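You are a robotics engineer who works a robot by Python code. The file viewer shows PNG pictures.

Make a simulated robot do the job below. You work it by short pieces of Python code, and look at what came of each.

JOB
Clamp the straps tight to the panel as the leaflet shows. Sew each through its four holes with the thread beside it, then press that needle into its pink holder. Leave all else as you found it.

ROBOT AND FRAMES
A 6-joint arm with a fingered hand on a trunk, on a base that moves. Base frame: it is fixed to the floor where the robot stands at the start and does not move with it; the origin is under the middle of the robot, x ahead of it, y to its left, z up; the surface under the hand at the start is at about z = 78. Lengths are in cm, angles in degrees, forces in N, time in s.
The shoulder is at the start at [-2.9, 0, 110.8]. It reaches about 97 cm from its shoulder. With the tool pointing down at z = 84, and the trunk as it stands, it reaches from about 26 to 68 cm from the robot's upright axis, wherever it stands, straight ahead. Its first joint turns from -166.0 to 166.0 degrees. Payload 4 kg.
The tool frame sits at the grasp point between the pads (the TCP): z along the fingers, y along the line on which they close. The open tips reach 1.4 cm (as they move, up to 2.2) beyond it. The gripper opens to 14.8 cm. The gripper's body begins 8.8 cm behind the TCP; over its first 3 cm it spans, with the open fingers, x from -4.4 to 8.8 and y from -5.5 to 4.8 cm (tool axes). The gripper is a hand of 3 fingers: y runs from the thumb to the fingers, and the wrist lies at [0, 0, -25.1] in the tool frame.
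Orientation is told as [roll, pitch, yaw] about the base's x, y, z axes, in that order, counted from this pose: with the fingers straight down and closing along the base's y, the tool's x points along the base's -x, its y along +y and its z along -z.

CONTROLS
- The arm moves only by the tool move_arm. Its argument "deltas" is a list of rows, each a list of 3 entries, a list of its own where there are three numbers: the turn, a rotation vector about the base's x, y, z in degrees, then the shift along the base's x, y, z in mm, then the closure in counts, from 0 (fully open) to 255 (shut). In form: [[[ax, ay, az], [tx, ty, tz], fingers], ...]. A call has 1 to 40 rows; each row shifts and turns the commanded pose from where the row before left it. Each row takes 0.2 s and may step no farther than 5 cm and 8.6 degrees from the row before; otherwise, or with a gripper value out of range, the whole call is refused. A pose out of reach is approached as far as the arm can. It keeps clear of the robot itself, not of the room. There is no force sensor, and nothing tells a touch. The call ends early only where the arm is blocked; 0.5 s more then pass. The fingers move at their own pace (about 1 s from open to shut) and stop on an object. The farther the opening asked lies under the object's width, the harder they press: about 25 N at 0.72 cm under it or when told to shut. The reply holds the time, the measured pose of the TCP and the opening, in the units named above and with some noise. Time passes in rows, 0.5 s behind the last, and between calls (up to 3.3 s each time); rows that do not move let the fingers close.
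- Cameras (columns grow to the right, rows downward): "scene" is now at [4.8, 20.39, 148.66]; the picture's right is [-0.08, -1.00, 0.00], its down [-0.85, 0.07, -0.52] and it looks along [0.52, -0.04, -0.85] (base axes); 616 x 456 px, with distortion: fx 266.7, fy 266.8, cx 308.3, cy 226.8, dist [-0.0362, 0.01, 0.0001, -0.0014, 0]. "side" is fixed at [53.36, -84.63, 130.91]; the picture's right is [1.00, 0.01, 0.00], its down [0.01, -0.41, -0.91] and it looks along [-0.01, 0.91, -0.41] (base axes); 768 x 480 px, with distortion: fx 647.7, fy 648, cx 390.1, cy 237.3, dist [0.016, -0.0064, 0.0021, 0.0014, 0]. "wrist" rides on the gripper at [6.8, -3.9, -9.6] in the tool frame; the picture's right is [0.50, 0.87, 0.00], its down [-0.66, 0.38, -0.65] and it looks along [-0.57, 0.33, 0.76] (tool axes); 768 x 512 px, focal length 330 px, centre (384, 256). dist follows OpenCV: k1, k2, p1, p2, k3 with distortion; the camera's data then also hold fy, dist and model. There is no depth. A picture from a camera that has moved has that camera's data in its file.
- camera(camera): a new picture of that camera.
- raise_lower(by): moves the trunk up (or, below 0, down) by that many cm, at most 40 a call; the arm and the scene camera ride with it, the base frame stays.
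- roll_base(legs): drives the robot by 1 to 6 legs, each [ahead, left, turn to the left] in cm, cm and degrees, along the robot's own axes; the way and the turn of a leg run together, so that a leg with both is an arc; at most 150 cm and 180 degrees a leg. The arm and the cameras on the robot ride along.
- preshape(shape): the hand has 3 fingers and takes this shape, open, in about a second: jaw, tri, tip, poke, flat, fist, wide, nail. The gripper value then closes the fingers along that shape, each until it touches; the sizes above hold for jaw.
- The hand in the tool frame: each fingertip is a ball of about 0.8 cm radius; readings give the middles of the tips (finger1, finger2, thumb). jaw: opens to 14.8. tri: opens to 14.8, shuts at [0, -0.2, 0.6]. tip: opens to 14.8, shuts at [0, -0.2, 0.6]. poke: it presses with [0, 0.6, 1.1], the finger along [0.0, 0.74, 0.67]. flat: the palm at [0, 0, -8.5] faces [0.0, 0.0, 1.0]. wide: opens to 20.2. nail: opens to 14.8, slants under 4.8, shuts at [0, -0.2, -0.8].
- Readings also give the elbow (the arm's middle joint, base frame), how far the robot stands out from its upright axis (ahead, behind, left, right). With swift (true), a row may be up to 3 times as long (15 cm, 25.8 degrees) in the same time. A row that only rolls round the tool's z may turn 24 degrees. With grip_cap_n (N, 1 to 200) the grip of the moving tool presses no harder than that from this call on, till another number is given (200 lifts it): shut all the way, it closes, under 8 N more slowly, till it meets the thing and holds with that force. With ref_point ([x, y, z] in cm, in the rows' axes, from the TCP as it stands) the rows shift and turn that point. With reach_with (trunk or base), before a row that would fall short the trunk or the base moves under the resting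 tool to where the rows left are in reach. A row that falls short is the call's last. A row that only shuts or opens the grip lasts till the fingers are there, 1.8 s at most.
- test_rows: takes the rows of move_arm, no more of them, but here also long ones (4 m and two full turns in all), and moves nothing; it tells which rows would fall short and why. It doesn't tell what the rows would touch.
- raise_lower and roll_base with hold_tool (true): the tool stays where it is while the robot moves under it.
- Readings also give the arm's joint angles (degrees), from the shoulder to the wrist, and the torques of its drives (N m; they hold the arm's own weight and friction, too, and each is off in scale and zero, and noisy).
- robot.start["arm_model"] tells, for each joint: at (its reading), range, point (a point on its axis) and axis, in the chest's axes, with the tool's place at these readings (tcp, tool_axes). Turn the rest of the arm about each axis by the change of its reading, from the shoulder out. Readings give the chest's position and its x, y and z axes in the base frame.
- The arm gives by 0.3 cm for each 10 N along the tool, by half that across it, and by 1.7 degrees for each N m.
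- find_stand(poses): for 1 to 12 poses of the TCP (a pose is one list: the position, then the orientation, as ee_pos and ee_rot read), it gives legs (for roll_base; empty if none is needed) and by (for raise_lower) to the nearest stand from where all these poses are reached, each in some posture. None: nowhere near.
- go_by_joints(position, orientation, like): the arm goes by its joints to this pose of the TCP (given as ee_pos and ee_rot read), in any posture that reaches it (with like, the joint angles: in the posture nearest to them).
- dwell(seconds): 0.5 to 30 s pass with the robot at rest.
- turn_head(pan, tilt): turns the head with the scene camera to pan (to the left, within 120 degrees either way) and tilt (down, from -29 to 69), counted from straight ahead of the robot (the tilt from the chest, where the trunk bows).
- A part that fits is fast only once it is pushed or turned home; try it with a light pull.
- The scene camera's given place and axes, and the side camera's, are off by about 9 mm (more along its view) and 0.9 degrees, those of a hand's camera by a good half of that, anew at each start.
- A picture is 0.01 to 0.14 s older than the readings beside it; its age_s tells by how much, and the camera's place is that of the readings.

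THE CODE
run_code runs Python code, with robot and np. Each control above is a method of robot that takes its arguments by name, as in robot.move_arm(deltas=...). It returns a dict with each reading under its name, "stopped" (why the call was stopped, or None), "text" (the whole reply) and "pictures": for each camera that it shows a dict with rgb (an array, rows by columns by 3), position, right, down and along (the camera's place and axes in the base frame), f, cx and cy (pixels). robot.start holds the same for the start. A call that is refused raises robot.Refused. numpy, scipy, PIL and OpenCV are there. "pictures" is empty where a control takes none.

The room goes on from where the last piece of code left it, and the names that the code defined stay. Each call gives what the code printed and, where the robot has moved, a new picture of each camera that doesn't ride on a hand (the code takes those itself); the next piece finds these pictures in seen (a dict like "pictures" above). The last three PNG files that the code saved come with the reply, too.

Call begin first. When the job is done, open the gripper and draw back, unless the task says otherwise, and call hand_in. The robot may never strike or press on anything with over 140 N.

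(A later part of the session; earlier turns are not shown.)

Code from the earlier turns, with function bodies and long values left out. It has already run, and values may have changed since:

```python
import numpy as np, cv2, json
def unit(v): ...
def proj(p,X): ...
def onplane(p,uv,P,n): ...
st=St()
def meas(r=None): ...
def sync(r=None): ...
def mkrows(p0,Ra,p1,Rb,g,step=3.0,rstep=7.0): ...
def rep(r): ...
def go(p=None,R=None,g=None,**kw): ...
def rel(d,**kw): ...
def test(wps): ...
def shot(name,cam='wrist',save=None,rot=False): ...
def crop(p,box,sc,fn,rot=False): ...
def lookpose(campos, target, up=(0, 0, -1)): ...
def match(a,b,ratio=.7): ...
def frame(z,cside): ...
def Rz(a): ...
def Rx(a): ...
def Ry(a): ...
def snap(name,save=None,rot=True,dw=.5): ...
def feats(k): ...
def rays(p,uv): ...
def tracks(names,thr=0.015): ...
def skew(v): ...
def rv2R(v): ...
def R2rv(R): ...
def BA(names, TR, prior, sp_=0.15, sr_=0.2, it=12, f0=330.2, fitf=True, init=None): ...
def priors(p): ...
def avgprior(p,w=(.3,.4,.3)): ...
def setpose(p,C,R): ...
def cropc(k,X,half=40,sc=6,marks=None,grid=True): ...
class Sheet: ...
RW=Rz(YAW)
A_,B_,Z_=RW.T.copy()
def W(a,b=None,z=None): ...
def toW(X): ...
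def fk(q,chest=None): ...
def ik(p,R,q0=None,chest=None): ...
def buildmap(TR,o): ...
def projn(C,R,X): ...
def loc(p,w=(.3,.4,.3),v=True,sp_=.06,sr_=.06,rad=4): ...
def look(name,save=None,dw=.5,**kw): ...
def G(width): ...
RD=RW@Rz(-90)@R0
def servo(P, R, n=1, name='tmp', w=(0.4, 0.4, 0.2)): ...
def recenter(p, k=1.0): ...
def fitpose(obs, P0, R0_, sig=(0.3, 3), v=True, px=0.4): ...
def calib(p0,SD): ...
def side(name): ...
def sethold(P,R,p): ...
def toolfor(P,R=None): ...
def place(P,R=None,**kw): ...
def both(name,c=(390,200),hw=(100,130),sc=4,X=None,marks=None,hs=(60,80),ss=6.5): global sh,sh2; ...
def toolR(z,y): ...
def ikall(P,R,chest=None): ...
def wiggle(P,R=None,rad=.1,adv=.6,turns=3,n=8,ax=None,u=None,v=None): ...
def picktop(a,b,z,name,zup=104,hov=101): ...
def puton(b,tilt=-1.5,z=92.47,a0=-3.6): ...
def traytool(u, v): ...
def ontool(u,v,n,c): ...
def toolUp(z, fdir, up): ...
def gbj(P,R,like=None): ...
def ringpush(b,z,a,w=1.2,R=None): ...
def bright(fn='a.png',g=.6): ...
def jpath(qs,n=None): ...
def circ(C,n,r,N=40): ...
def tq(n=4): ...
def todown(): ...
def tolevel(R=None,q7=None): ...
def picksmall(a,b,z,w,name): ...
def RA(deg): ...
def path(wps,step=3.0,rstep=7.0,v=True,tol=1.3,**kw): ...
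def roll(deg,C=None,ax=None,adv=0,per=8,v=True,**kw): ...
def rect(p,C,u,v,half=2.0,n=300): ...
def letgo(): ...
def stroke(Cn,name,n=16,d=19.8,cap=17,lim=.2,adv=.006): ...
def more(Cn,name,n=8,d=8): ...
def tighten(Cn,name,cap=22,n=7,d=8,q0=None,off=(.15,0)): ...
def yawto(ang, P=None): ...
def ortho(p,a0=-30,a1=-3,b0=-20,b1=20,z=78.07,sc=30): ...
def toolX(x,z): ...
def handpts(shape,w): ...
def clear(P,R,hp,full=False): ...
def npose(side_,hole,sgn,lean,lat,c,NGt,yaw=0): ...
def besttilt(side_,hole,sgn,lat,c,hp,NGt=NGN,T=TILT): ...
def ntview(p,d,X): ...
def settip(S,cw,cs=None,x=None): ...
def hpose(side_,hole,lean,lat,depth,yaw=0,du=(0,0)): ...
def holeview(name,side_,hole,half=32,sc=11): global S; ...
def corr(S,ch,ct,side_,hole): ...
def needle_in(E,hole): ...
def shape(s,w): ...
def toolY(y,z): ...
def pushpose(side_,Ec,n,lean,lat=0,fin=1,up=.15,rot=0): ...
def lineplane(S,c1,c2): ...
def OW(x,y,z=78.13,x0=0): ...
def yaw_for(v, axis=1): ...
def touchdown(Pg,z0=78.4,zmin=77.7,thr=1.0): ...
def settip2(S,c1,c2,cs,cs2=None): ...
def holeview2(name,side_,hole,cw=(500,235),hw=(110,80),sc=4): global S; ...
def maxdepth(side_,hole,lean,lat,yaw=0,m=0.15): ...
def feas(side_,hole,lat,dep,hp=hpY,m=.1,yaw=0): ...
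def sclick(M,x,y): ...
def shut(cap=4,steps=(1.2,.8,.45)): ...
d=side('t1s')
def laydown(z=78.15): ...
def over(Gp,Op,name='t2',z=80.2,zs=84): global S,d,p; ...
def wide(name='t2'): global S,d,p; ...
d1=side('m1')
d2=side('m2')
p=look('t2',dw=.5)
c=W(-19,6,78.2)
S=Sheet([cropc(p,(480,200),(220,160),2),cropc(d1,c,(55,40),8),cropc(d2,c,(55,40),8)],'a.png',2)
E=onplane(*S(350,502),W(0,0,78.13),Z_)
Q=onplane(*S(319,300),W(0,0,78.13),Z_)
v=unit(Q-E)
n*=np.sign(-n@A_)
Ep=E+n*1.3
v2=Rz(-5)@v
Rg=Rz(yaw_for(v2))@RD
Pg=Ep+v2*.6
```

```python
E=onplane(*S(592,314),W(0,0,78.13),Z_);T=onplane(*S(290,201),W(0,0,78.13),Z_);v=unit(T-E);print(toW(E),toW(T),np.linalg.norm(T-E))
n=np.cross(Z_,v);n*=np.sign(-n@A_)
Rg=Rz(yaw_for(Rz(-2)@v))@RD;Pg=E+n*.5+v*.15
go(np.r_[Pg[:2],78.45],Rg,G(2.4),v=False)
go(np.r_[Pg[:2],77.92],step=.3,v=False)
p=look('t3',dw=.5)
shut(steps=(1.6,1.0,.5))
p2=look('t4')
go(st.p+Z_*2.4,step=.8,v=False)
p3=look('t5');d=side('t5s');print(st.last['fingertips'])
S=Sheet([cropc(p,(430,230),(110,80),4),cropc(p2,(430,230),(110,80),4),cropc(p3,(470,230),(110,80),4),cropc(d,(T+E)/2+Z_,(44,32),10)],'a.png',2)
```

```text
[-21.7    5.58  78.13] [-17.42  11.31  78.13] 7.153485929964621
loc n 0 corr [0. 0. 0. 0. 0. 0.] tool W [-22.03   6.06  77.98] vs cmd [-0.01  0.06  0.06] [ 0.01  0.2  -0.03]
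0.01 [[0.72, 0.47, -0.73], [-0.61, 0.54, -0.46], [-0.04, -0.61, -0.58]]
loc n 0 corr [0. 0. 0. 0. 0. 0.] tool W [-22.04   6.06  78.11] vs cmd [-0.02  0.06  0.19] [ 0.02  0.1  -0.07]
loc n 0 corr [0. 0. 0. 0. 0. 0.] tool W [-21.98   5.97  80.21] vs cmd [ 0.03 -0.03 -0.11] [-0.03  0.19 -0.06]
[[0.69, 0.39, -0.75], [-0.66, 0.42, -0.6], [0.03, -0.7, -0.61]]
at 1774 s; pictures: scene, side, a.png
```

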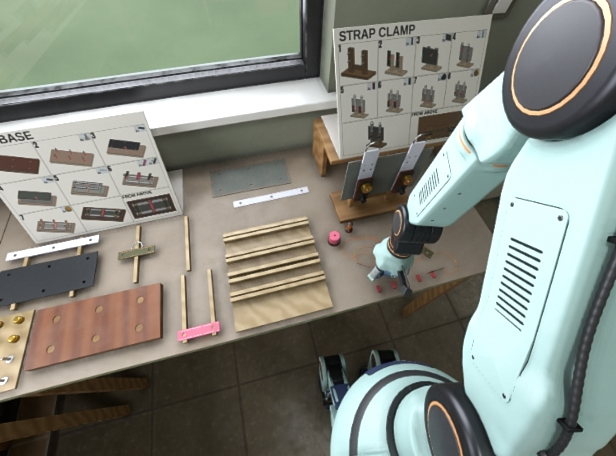

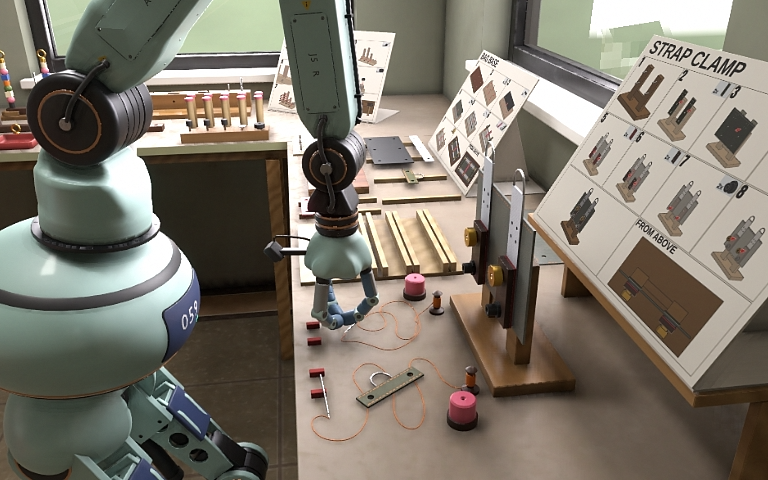

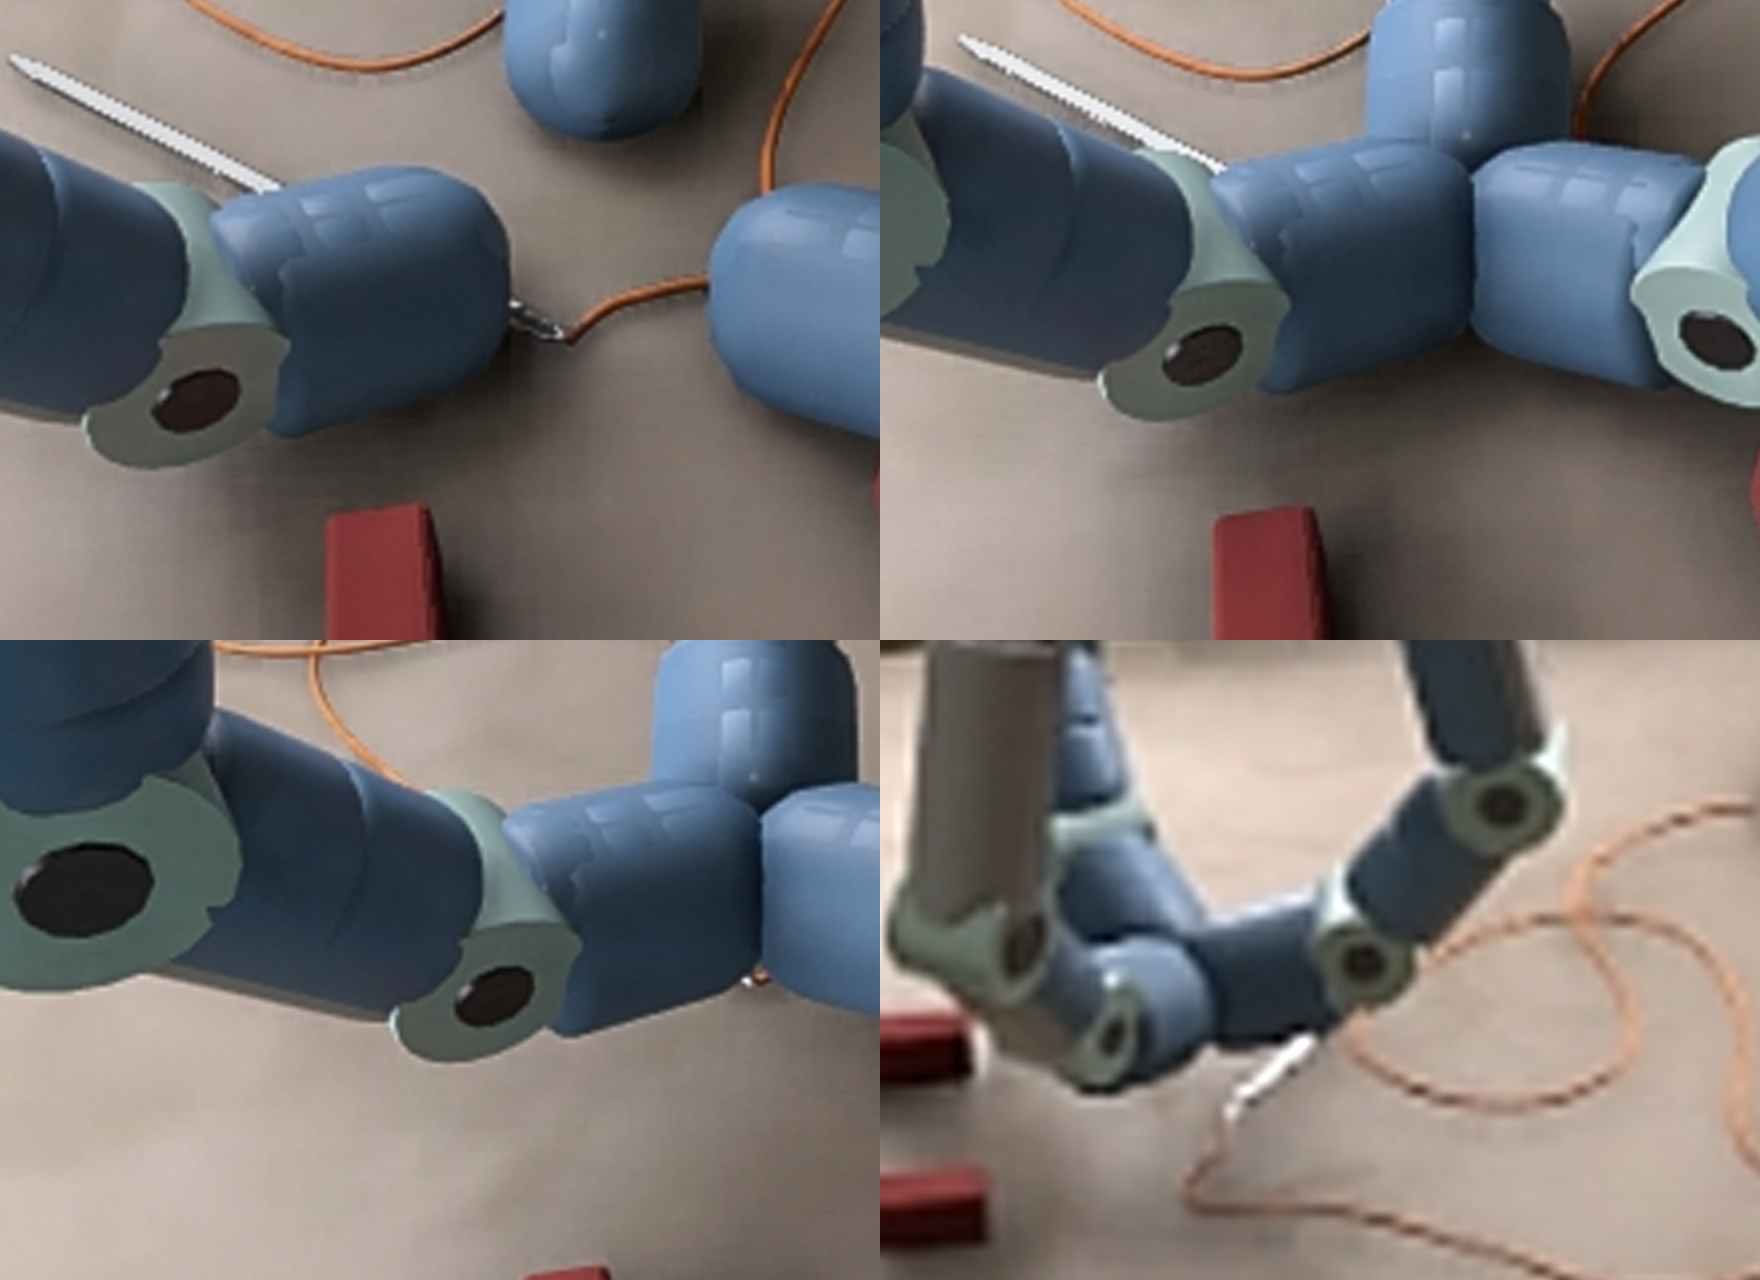

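```python
go(g=G(2.6),v=False);go(np.r_[st.p[:2],78.8],step=.8,v=False)
p0=look('t1');tq(2);p=look('t2');d=side('t2s')
S=Sheet([cropc(p0,(450,255),(110,80),4),cropc(p,(450,255),(110,80),4)],'a.png')
```

```text
loc n 0 corr [0. 0. 0. 0. 0. 0.] tool W [-22.01   6.    78.73] vs cmd [ 0.01 -0.   -0.07] [-0.01  0.16 -0.05]
loc n 0 corr [0. 0. 0. 0. 0. 0.] tool W [-22.01   6.    78.73] vs cmd [ 0.01 -0.   -0.07] [-0.01  0.16 -0.05]
at 1783 s; pictures: scene, side, a.png
```

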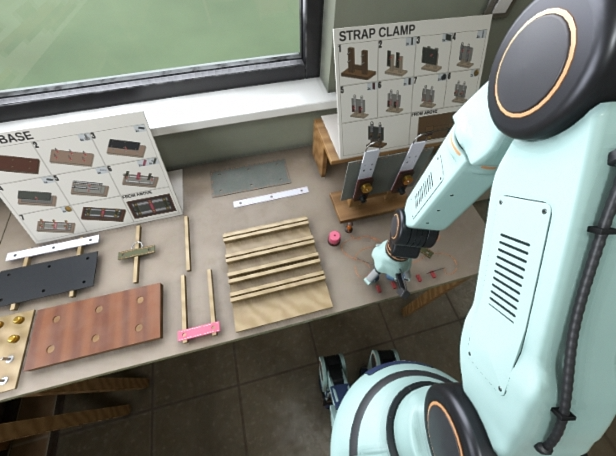

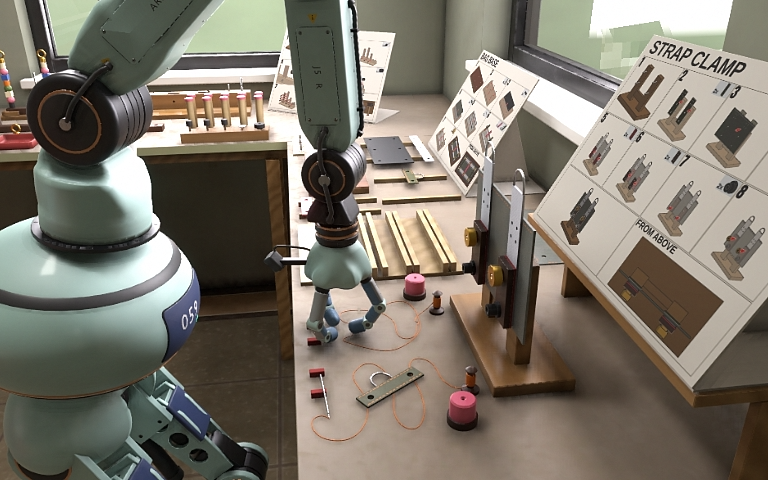

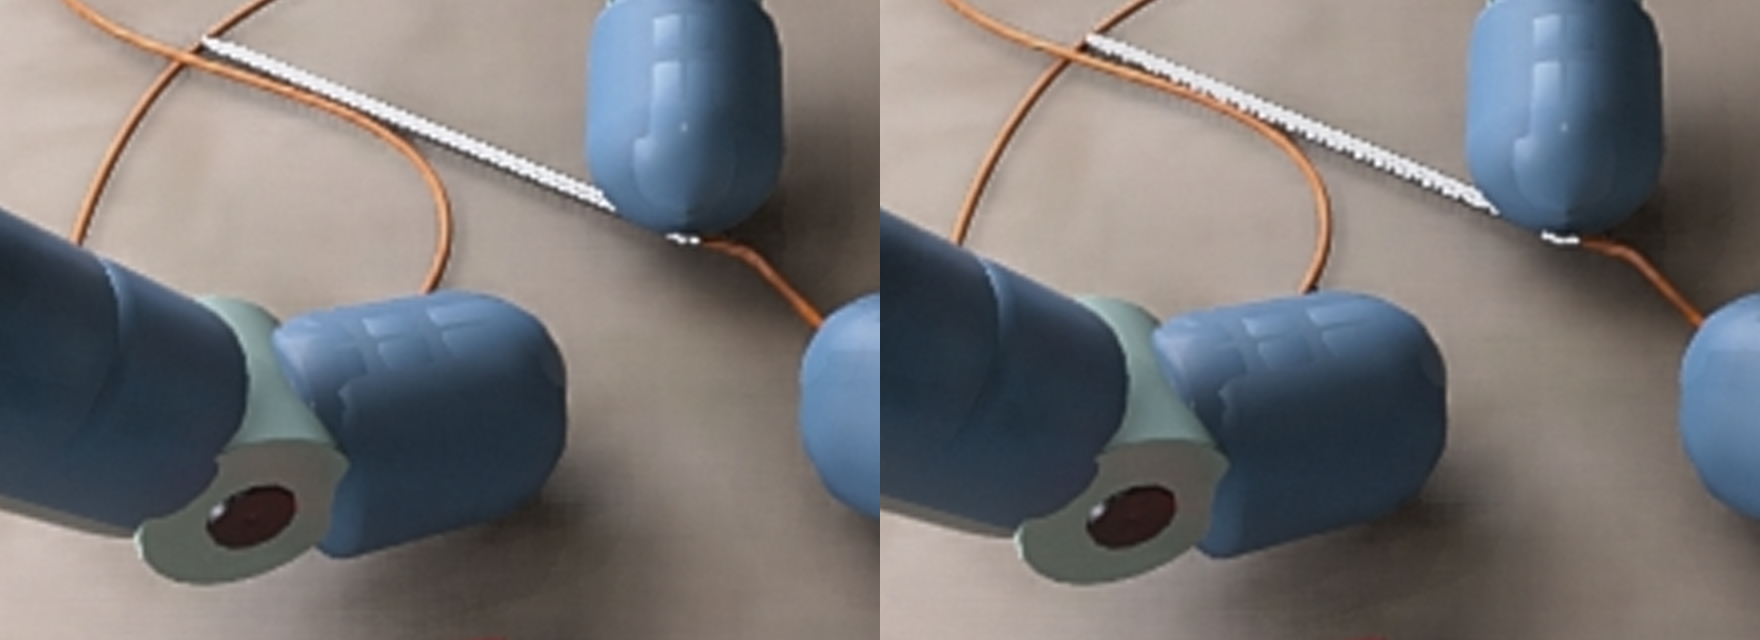

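```python
def ends(S,cg,co,z=78.13):
    Gp=onplane(*S(*cg),W(0,0,z),Z_);Op=onplane(*S(*co),W(0,0,z),Z_);print('grip end',toW(Gp),'other',toW(Op),'len',round(np.linalg.norm(Gp-Op),2));return Gp,Op
def align(Gp,Op,ins=.2,w=1.7,z=78.5):
    global S,p,Pg
    v=unit((Op-Gp)*[1,1,0]);Pg=Gp+v*ins
    go(np.r_[Pg[:2],max(st.p[2],79.)],Rz(yaw_for(v))@RD,G(w),v=False);go(np.r_[Pg[:2],z],step=.5,v=False)
    p=look('t3');mk=[p['TP']*[1,1,0]+[0,0,78.13]+p['TR'][:,1]*t for t in(-.2,2,4,6.95)]
    S=Sheet([cropc(p,(450,245),(110,80),6,marks=mk)],'a.png')
def grab(steps=(1.0,.5),cap=4,lift=2.4):
    global S
    touchdown(st.p);p=look('t3',v=False);shut(cap,steps);p2=look('t4',v=False)
    go(st.p+Z_*lift,step=.8,v=False);p3=look('t5',v=False);d=side('t5s');print(st.last['fingertips'])
    S=Sheet([cropc(p,(450,230),(110,80),4),cropc(p2,(450,230),(110,80),4),cropc(p3,(470,230),(110,80),4),cropc(d,st.p+st.R[:,1]*3,(44,32),10)],'a.png',2)
E,T=ends(S,(1580,241),(1088,38))
align(E,T)
```

```text
grip end [-20.05   5.55  78.13] other [-15.5   11.21  78.13] len 7.26
loc n 0 corr [0. 0. 0. 0. 0. 0.] tool W [-19.89   5.67  78.38] vs cmd [ 0.03 -0.03 -0.12] [-0.01  0.17 -0.03]
at 1789 s; pictures: scene, side, a.png
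```

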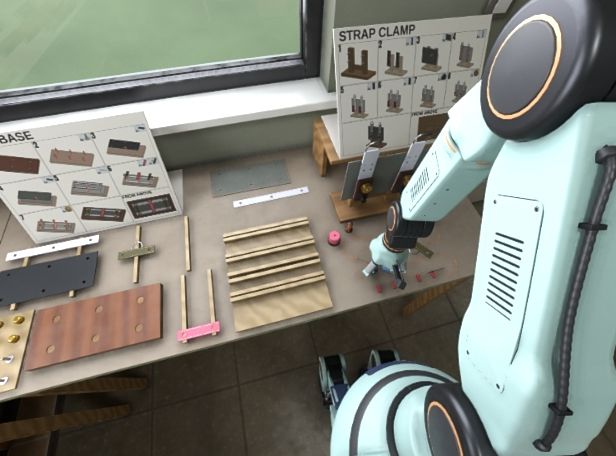

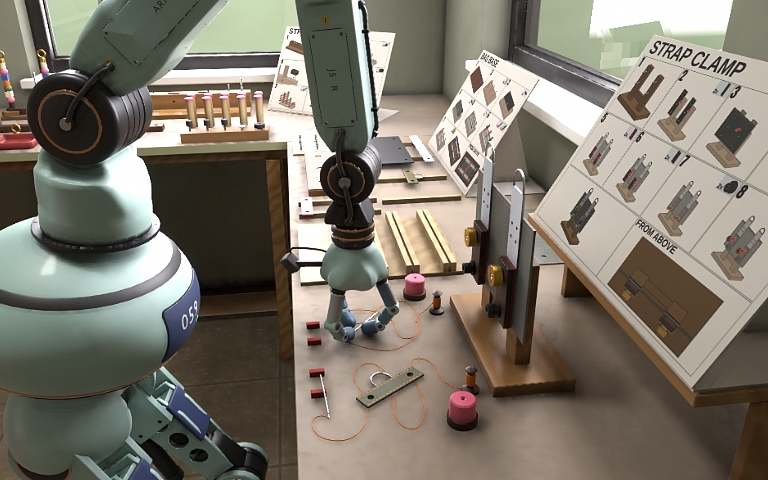

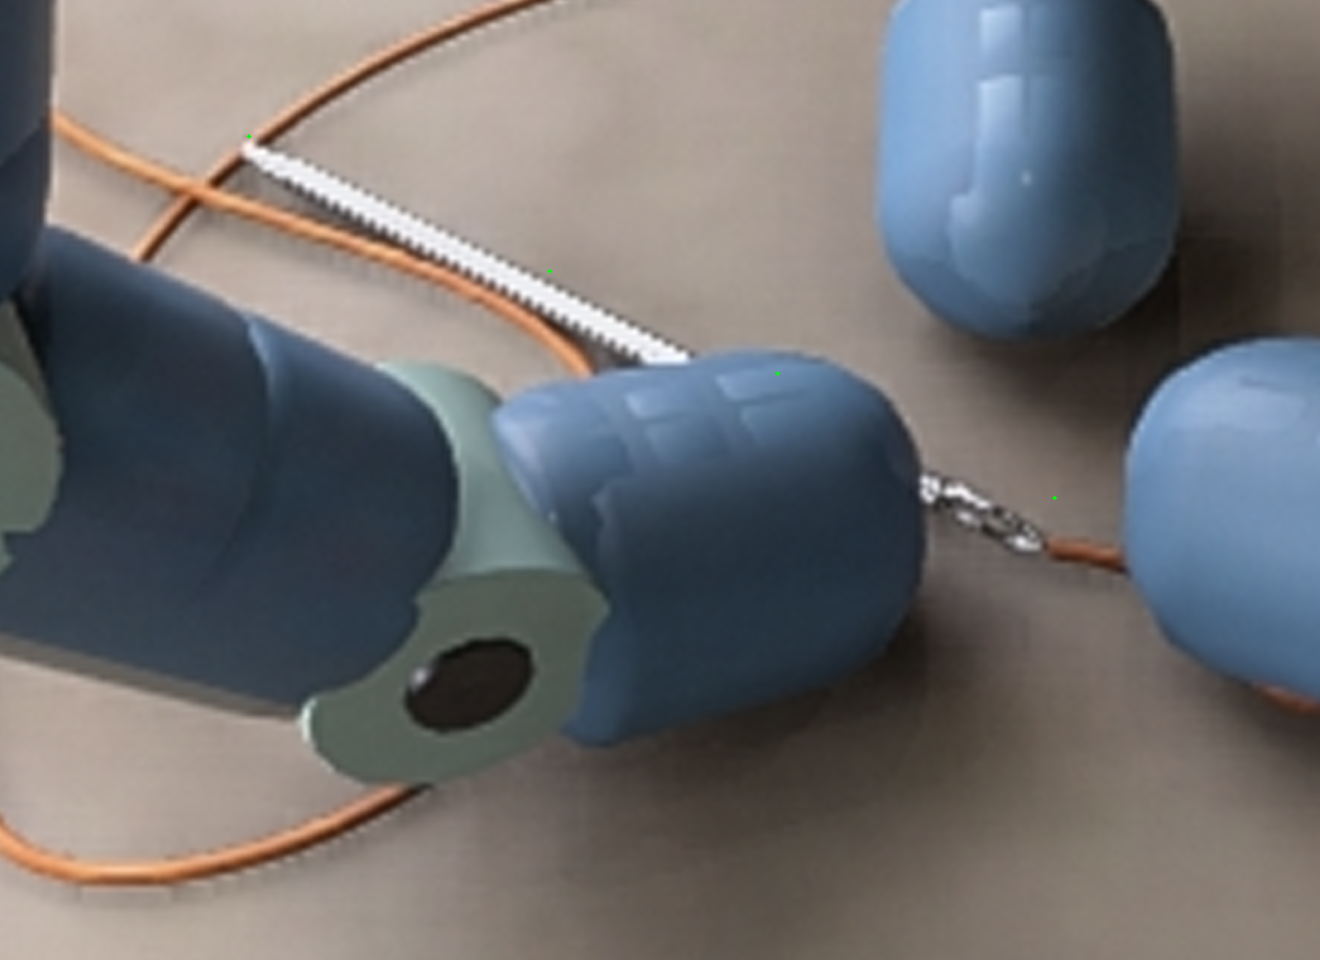

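```python
def findn(p,Gp,Op,rng=1.5,z=78.13,dbg=None):
    v=unit((Op-Gp)*[1,1,0]);n=np.cross(Z_,v);sc=30
    ss=np.arange(-1,8.2,1/sc);tt=np.arange(-rng-.6,rng+.6,1/sc);Sm,Tm=np.meshgrid(ss,tt)
    X=np.r_[Gp[:2],z]+Sm[...,None]*v+Tm[...,None]*n
    uv=proj(p,X.reshape(-1,3)).reshape(*Sm.shape,2).astype(np.float32)
    im=cv2.remap(np.ascontiguousarray(p['rgb']),uv[...,0],uv[...,1],cv2.INTER_LINEAR);f=im.astype(float)
    r,g,b=f[...,0],f[...,1],f[...,2]
    bad=((b>r+12)|(g>r+6))&(r<200);bad=cv2.morphologyEx(bad.astype(np.uint8),cv2.MORPH_OPEN,np.ones((9,9),np.uint8))>0
    org=(r-b>55)&(r-g>35)
    bad=cv2.dilate((bad|org).astype(np.uint8),np.ones((5,5),np.uint8))>0
    L=cv2.cvtColor(im,cv2.COLOR_RGB2GRAY);bg=cv2.medianBlur(L,31).astype(float)
    D=np.minimum(np.abs(L-bg),50);D[bad]=0;D=cv2.GaussianBlur(D,(0,0),2.5)
    best=(-1,0,0);cols=np.where((ss>.1)&(ss<7))[0]
    for t0 in np.arange(-rng,rng,1/sc):
        for t1 in np.arange(max(-rng,t0-1.5),min(rng,t0+1.5),2/sc):
            rows=np.round((t0+(t1-t0)*ss[cols]/7.15-tt[0])*sc).astype(int);s_=D[rows,cols].mean()
            if s_>best[0]: best=(s_,t0,t1)
    G2=np.r_[Gp[:2],z]+n*best[1];O2=np.r_[Gp[:2],z]+v*7.15+n*best[2];O2=G2+unit(O2-G2)*7.15
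    print('findn score %.0f dt %.2f %.2f'%best)
    return G2,O2
def track(Gp,Op,ins=.2,n=2,w=1.7):
    for i in range(n):
        p=look('t3',v=False);Gp,Op=findn(p,Gp,Op,rng=1.0);v=unit(Op-Gp);Pg=Gp+v*ins-(p['TP']-p['cp'])
        go(np.r_[Pg[:2],78.45],Rz(yaw_for(v))@RD,G(w),v=False)
    return Gp,Op
E,T=ends(S,(1047,549),(243,147))
E,T=track(E,T)
grab()
```

```text
grip end [-20.43   5.63  78.13] other [-15.68  11.11  78.13] len 7.25
findn score 27 dt -0.20 -0.20
findn score 39 dt -0.37 -0.73
down at 78.05 77.95 [ 0.49  1.26 -0.01  0.99 -0.06 -0.03  0.07] [[1.46, 0.76, -0.77], [-1.42, 0.81, -0.78], [-0.06, -1.62, -0.79]]
0.69 [[0.69, 0.38, -0.94], [-0.72, 0.49, -1.04], [-0.03, -0.98, -1.06]]
[[0.62, 0.38, -0.59], [-0.66, 0.43, -0.55], [0.04, -0.55, -0.58]]
at 1807 s; pictures: scene, side, a.png
```

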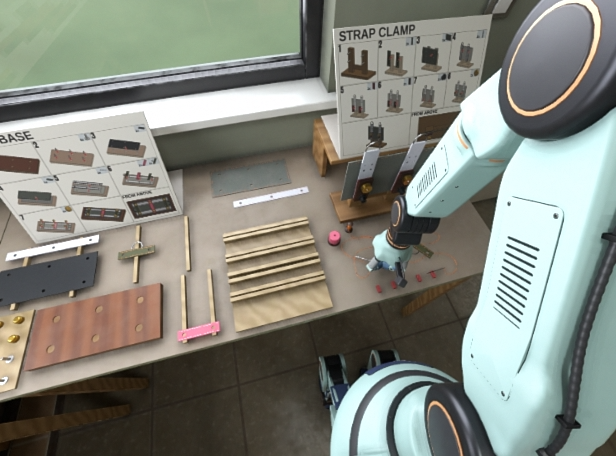

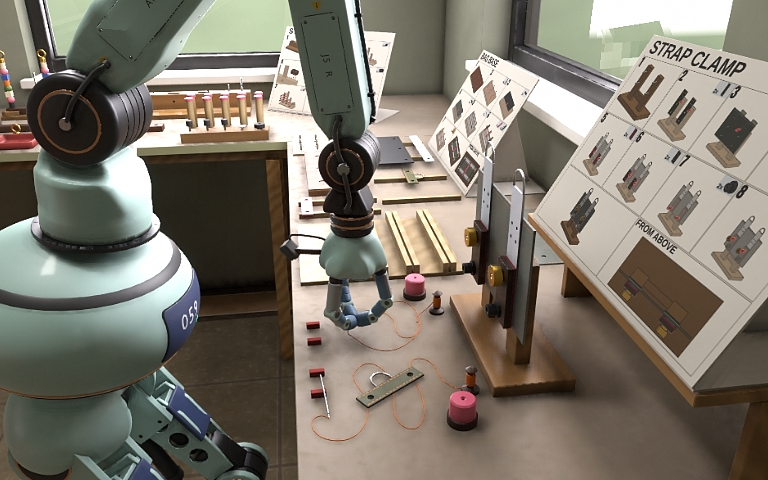

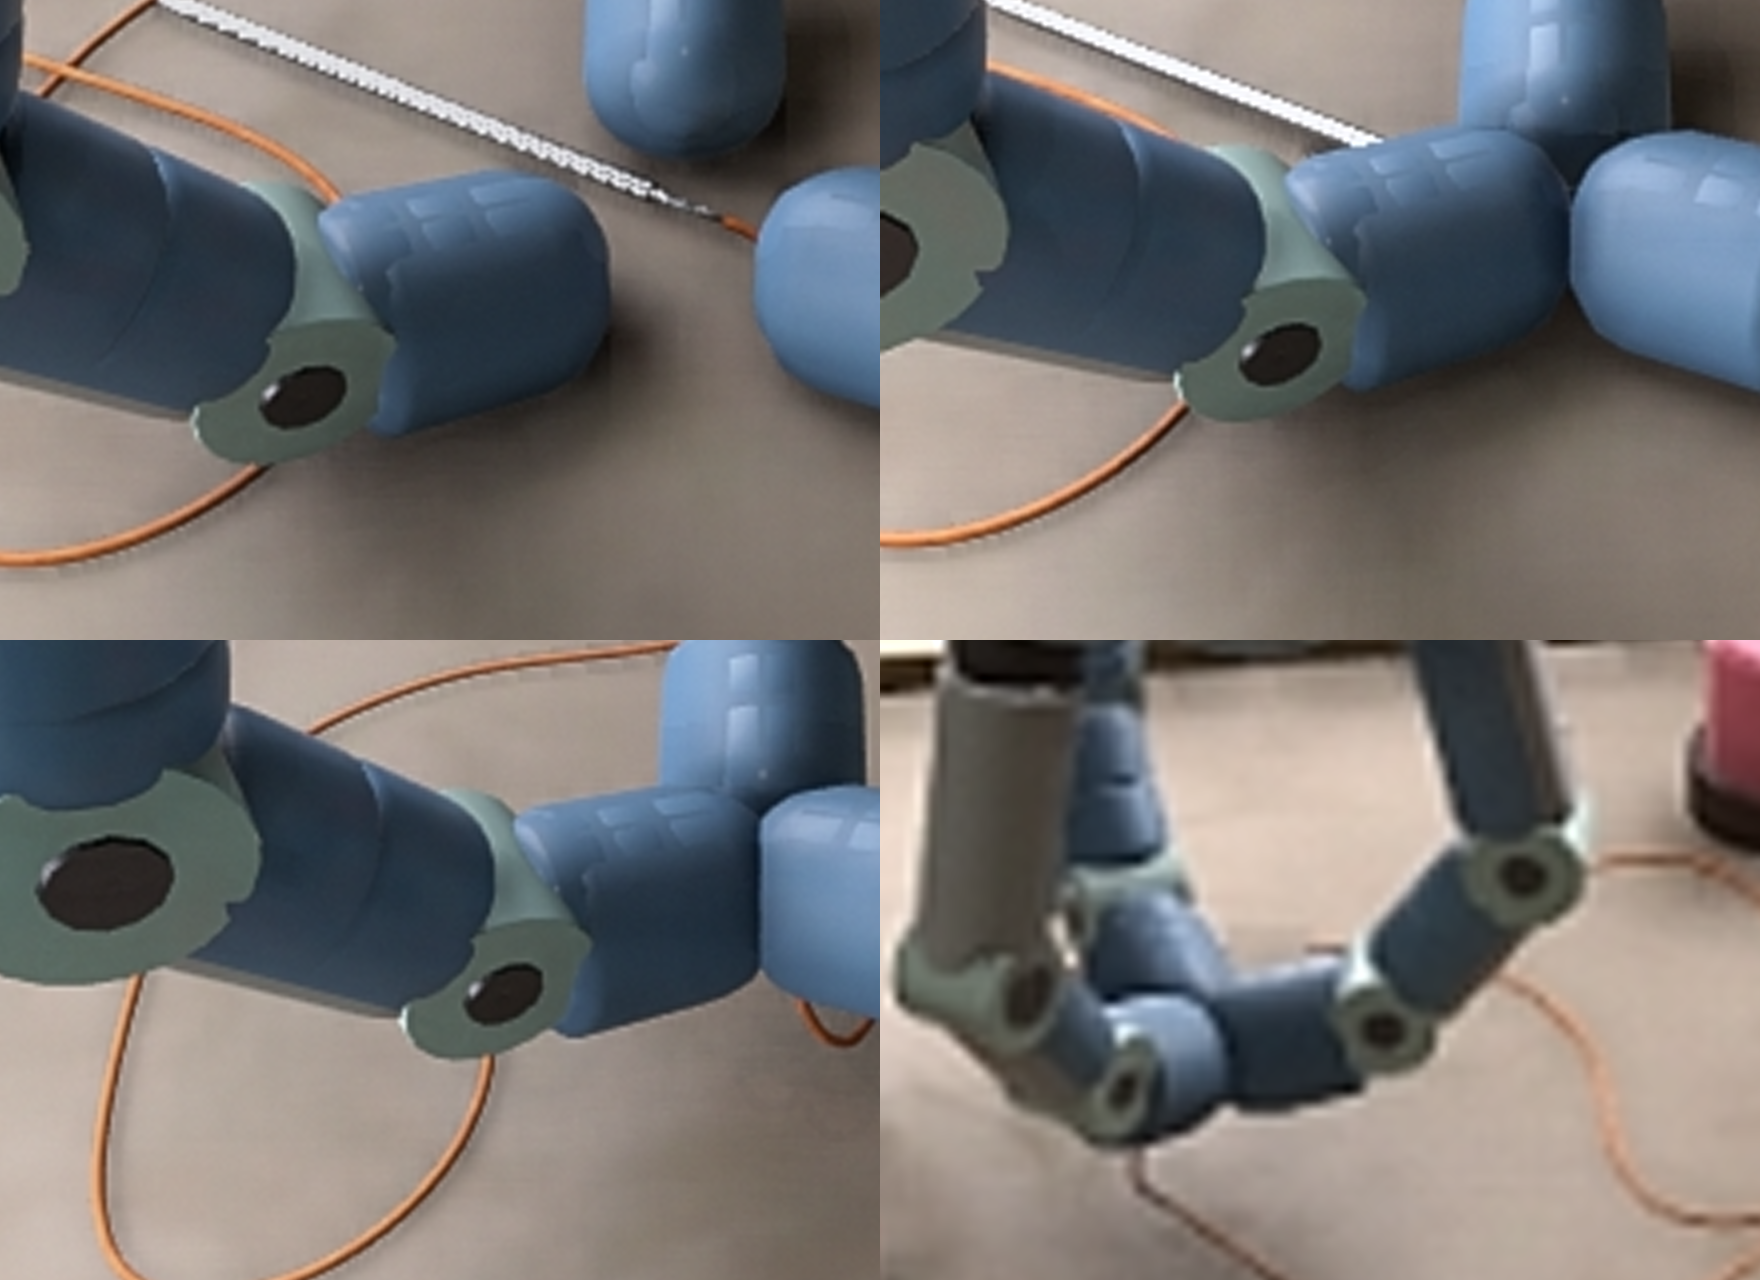

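```python
go(st.p+Z_*2,step=.8,v=False)
p=look('t5',v=False);d=side('t5s');sc_=shot('t5c','scene')
S=Sheet([cropc(p,(520,230),(220,160),2),cropc(d,st.p+st.R[:,1]*3,(44,32),10),cropc(sc_,st.p+st.R[:,1]*3,(44,32),10)],'a.png',2);print(st.last['fingertips'])
```

```text
[[0.62, 0.38, -0.59], [-0.66, 0.43, -0.55], [0.04, -0.55, -0.58]]
at 1812 s; pictures: scene, side, a.png
```

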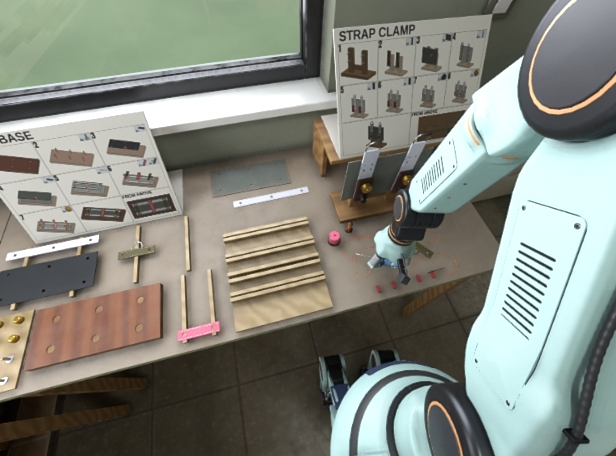

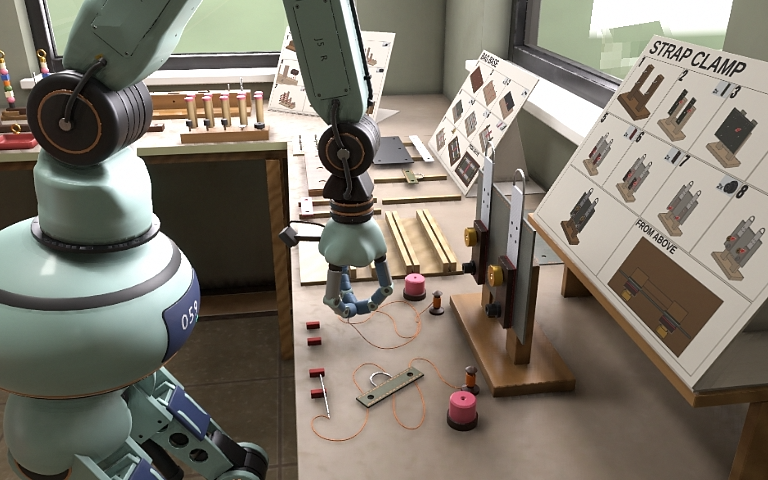

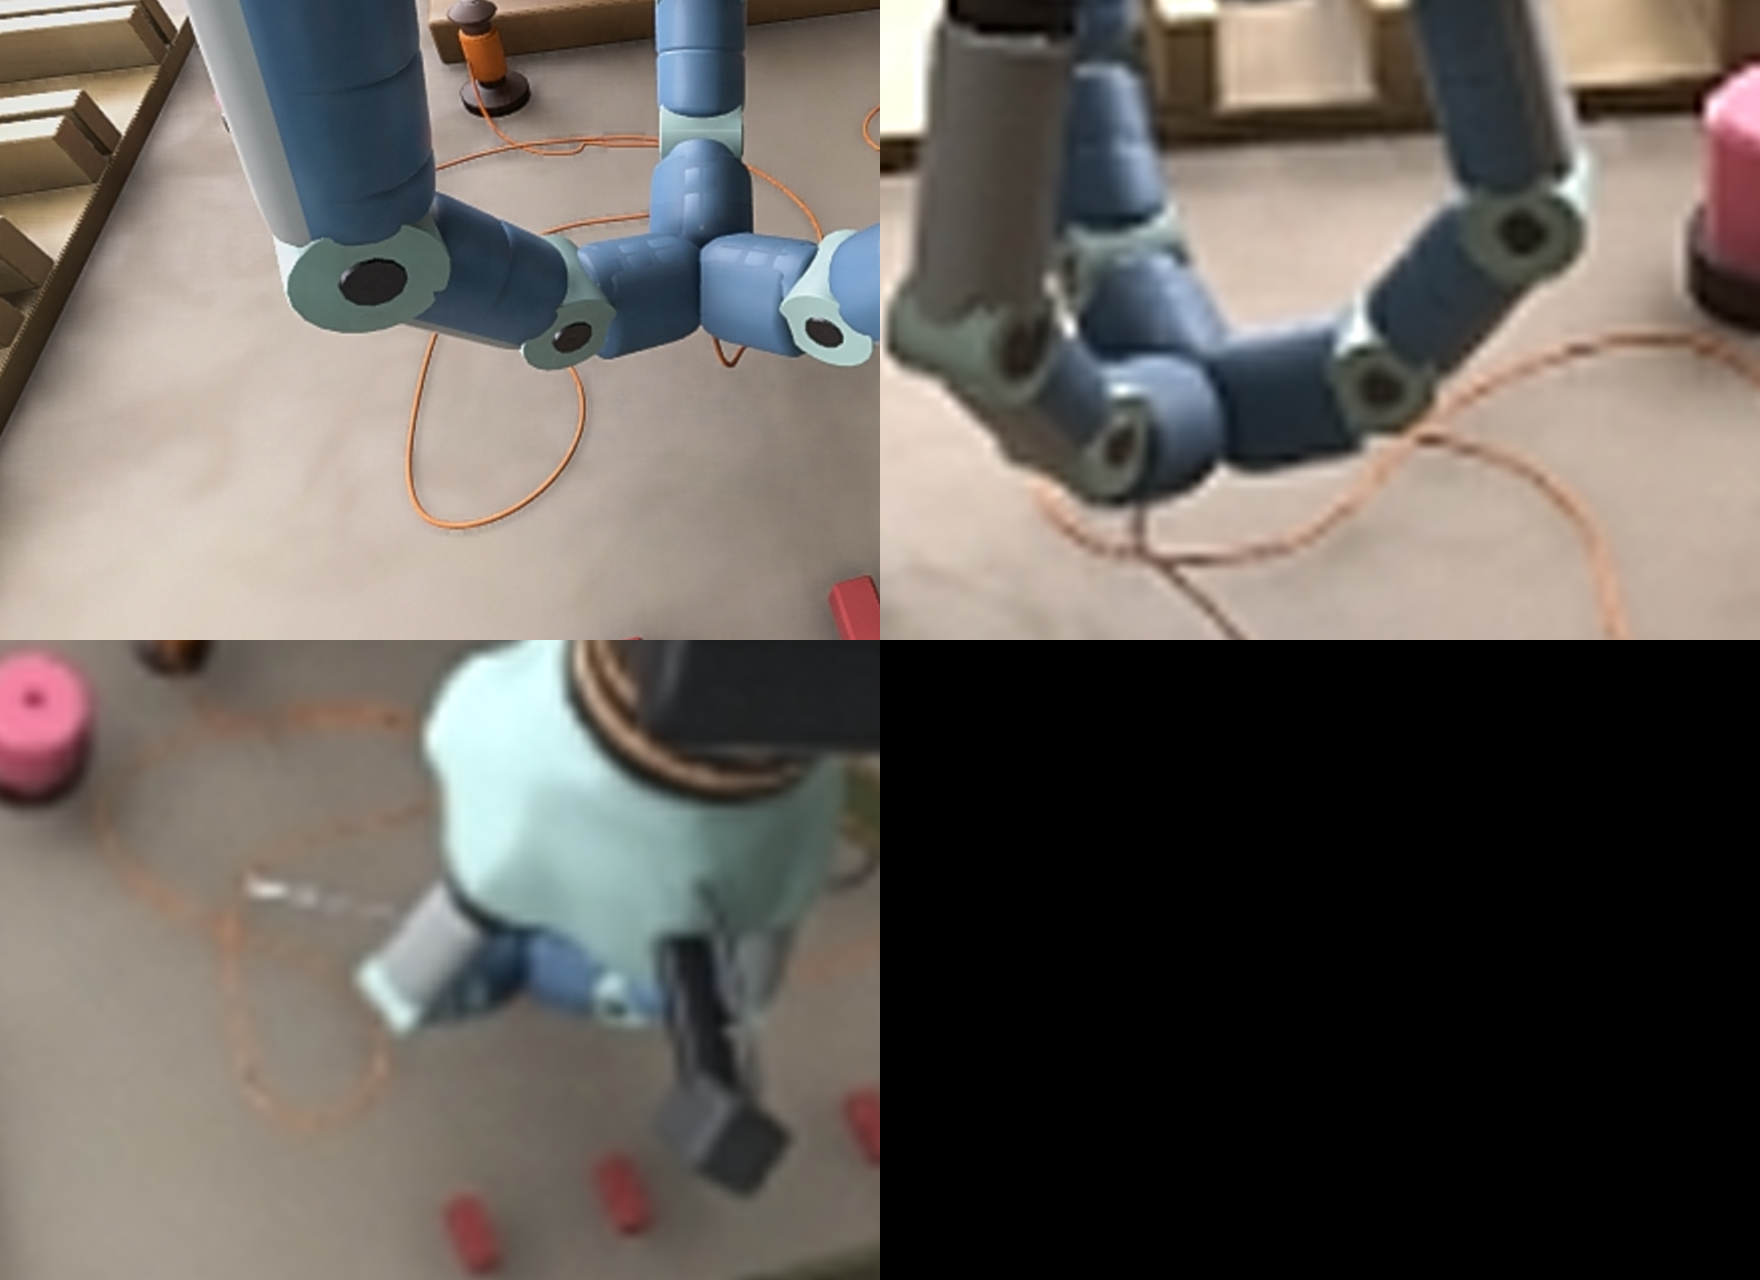

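```python
go(W(-16,2,83),step=1.5,v=False)
go(W(-15,4,79),step=1,v=False)
go(np.r_[st.p[:2],78.1],step=.3,v=False);tq(1)
go(g=G(.4),v=False);go(g=G(1.0),v=False);go(g=G(2.0),v=False)
go(st.p+Z_*.3,v=False)
wide()
```

```text
loc n 0 corr [0. 0. 0. 0. 0. 0.] tool W [-15.01   4.1   78.3 ] vs cmd [-0.01  0.1  -0.1 ] [0.01 0.22 0.18]
at 1823 s; pictures: scene, side, a.png
```

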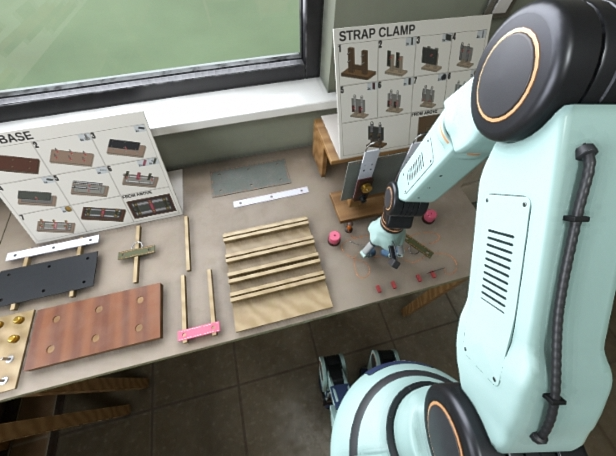

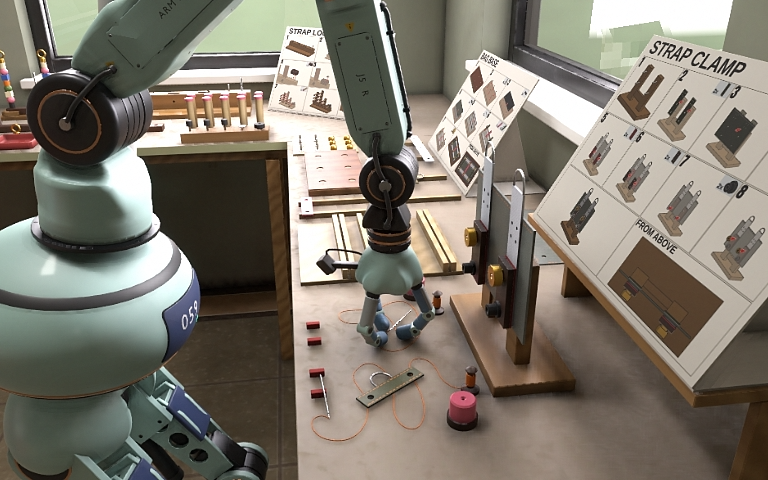

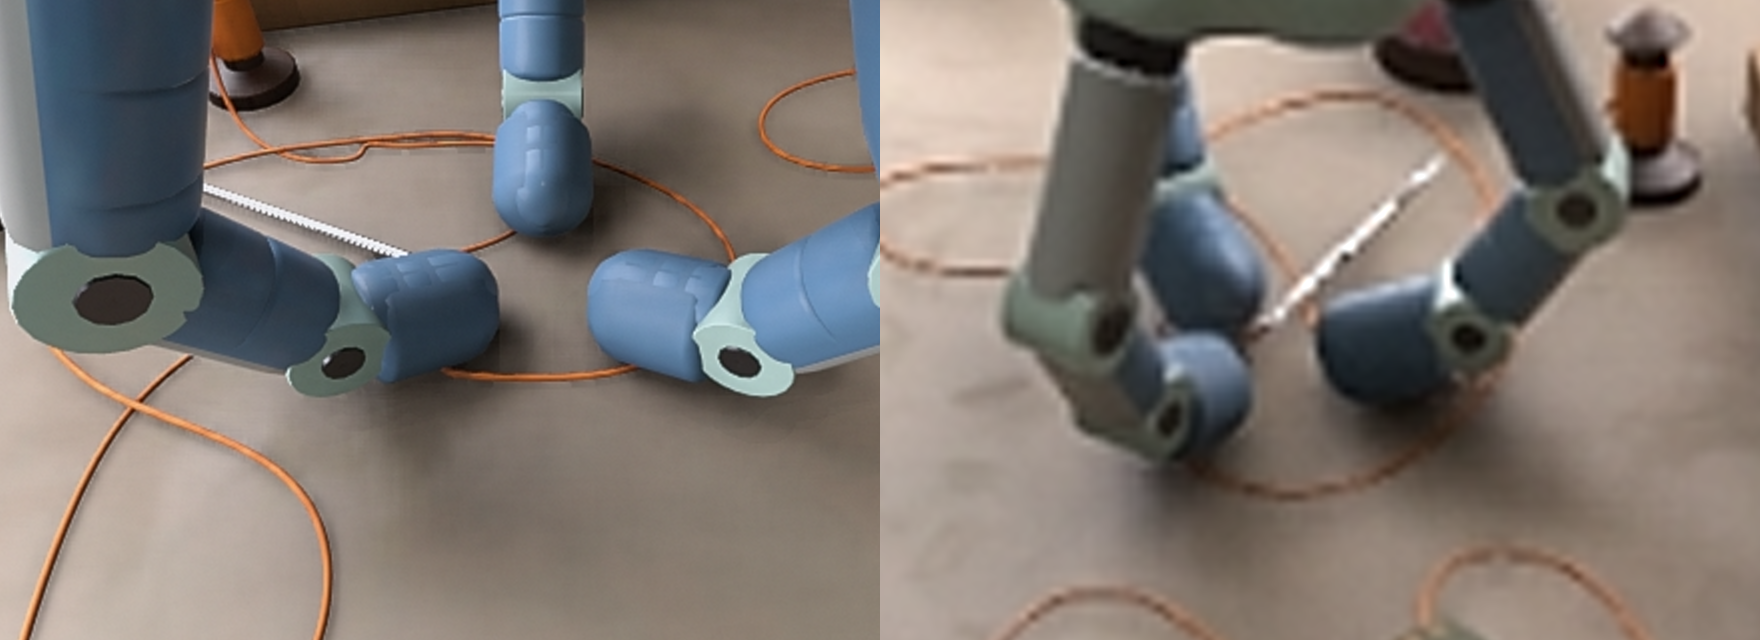

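```python
go(st.p+Z_*.7,g=G(2.6),v=False)
go(st.p+st.R[:,1]*1.2+st.R[:,0]*.9,v=False)
p=look('t3');S=Sheet([cropc(p,(450,245),(110,80),6)],'a.png')
```

```text
loc n 0 corr [0. 0. 0. 0. 0. 0.] tool W [-14.78   5.53  78.89] vs cmd [ 0.04  0.04 -0.21] [-0.04  0.19  0.19]
at 1829 s; pictures: scene, side, a.png
```

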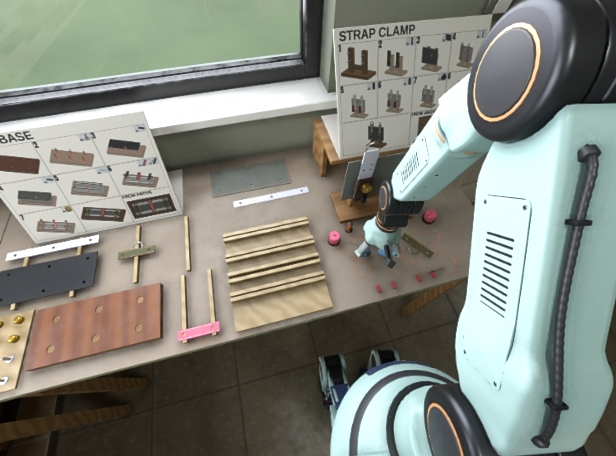

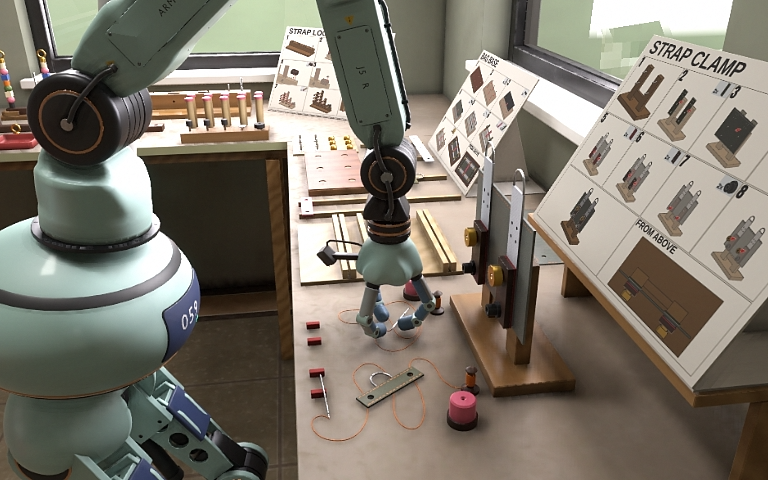

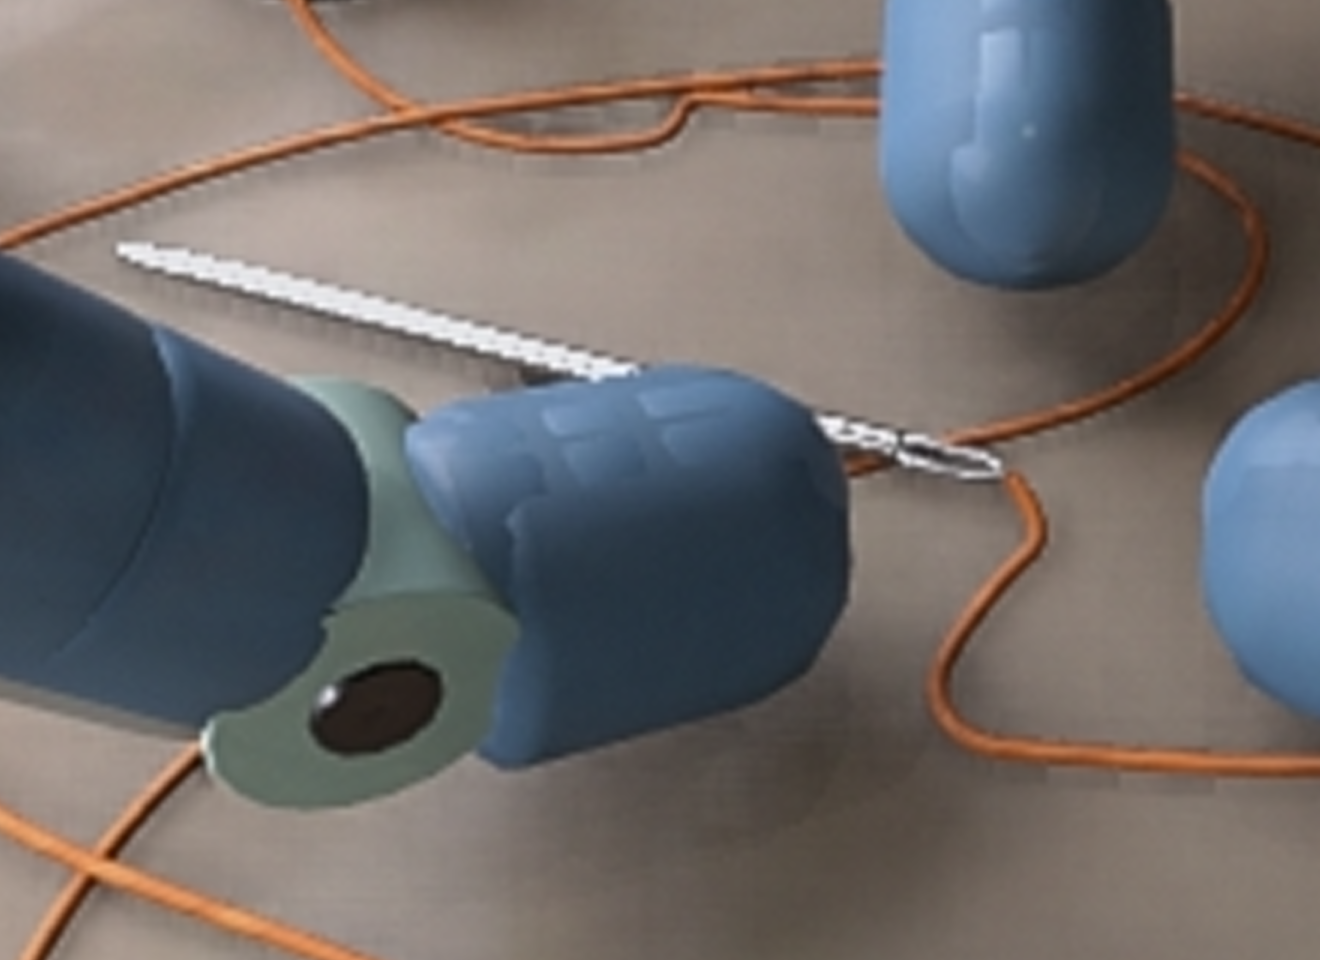

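```python
E,T=ends(S,(1005,472),(117,250),z=78.2)
def track(Gp,Op,ins=.2,n=2,w=1.7,z=78.13):
    for i in range(n):
        p=look('t3',v=False);Gp,Op=findn(p,Gp,Op,rng=1.0,z=z);v=unit(Op-Gp);Pg=Gp+v*ins-(p['TP']-p['cp'])
        go(np.r_[Pg[:2],78.5],Rz(yaw_for(v))@RD,G(w),v=False)
    return Gp,Op
E,T=track(E,T,ins=.4,w=1.5,z=78.2)
grab(steps=(),cap=5,lift=1.6)
```

```text
grip end [-14.29   5.58  78.2 ] other [-10.57  11.64  78.2 ] len 7.11
findn score 21 dt 0.07 0.47
findn score 28 dt 0.07 -0.07
down at 77.95 78.06 [ 0.14  2.04 -0.03  1.06  0.02  0.06 -0.05] [[1.39, 0.72, -0.78], [-1.27, 0.85, -0.82], [0.01, -1.61, -0.79]]
0.0 [[0.56, 0.4, -0.8], [-0.68, 0.39, -0.76], [0.04, -0.83, -0.8]]
[[0.6, 0.36, -0.55], [-0.71, 0.45, -0.64], [-0.06, -0.73, -0.6]]
at 1846 s; pictures: scene, side, a.png
```

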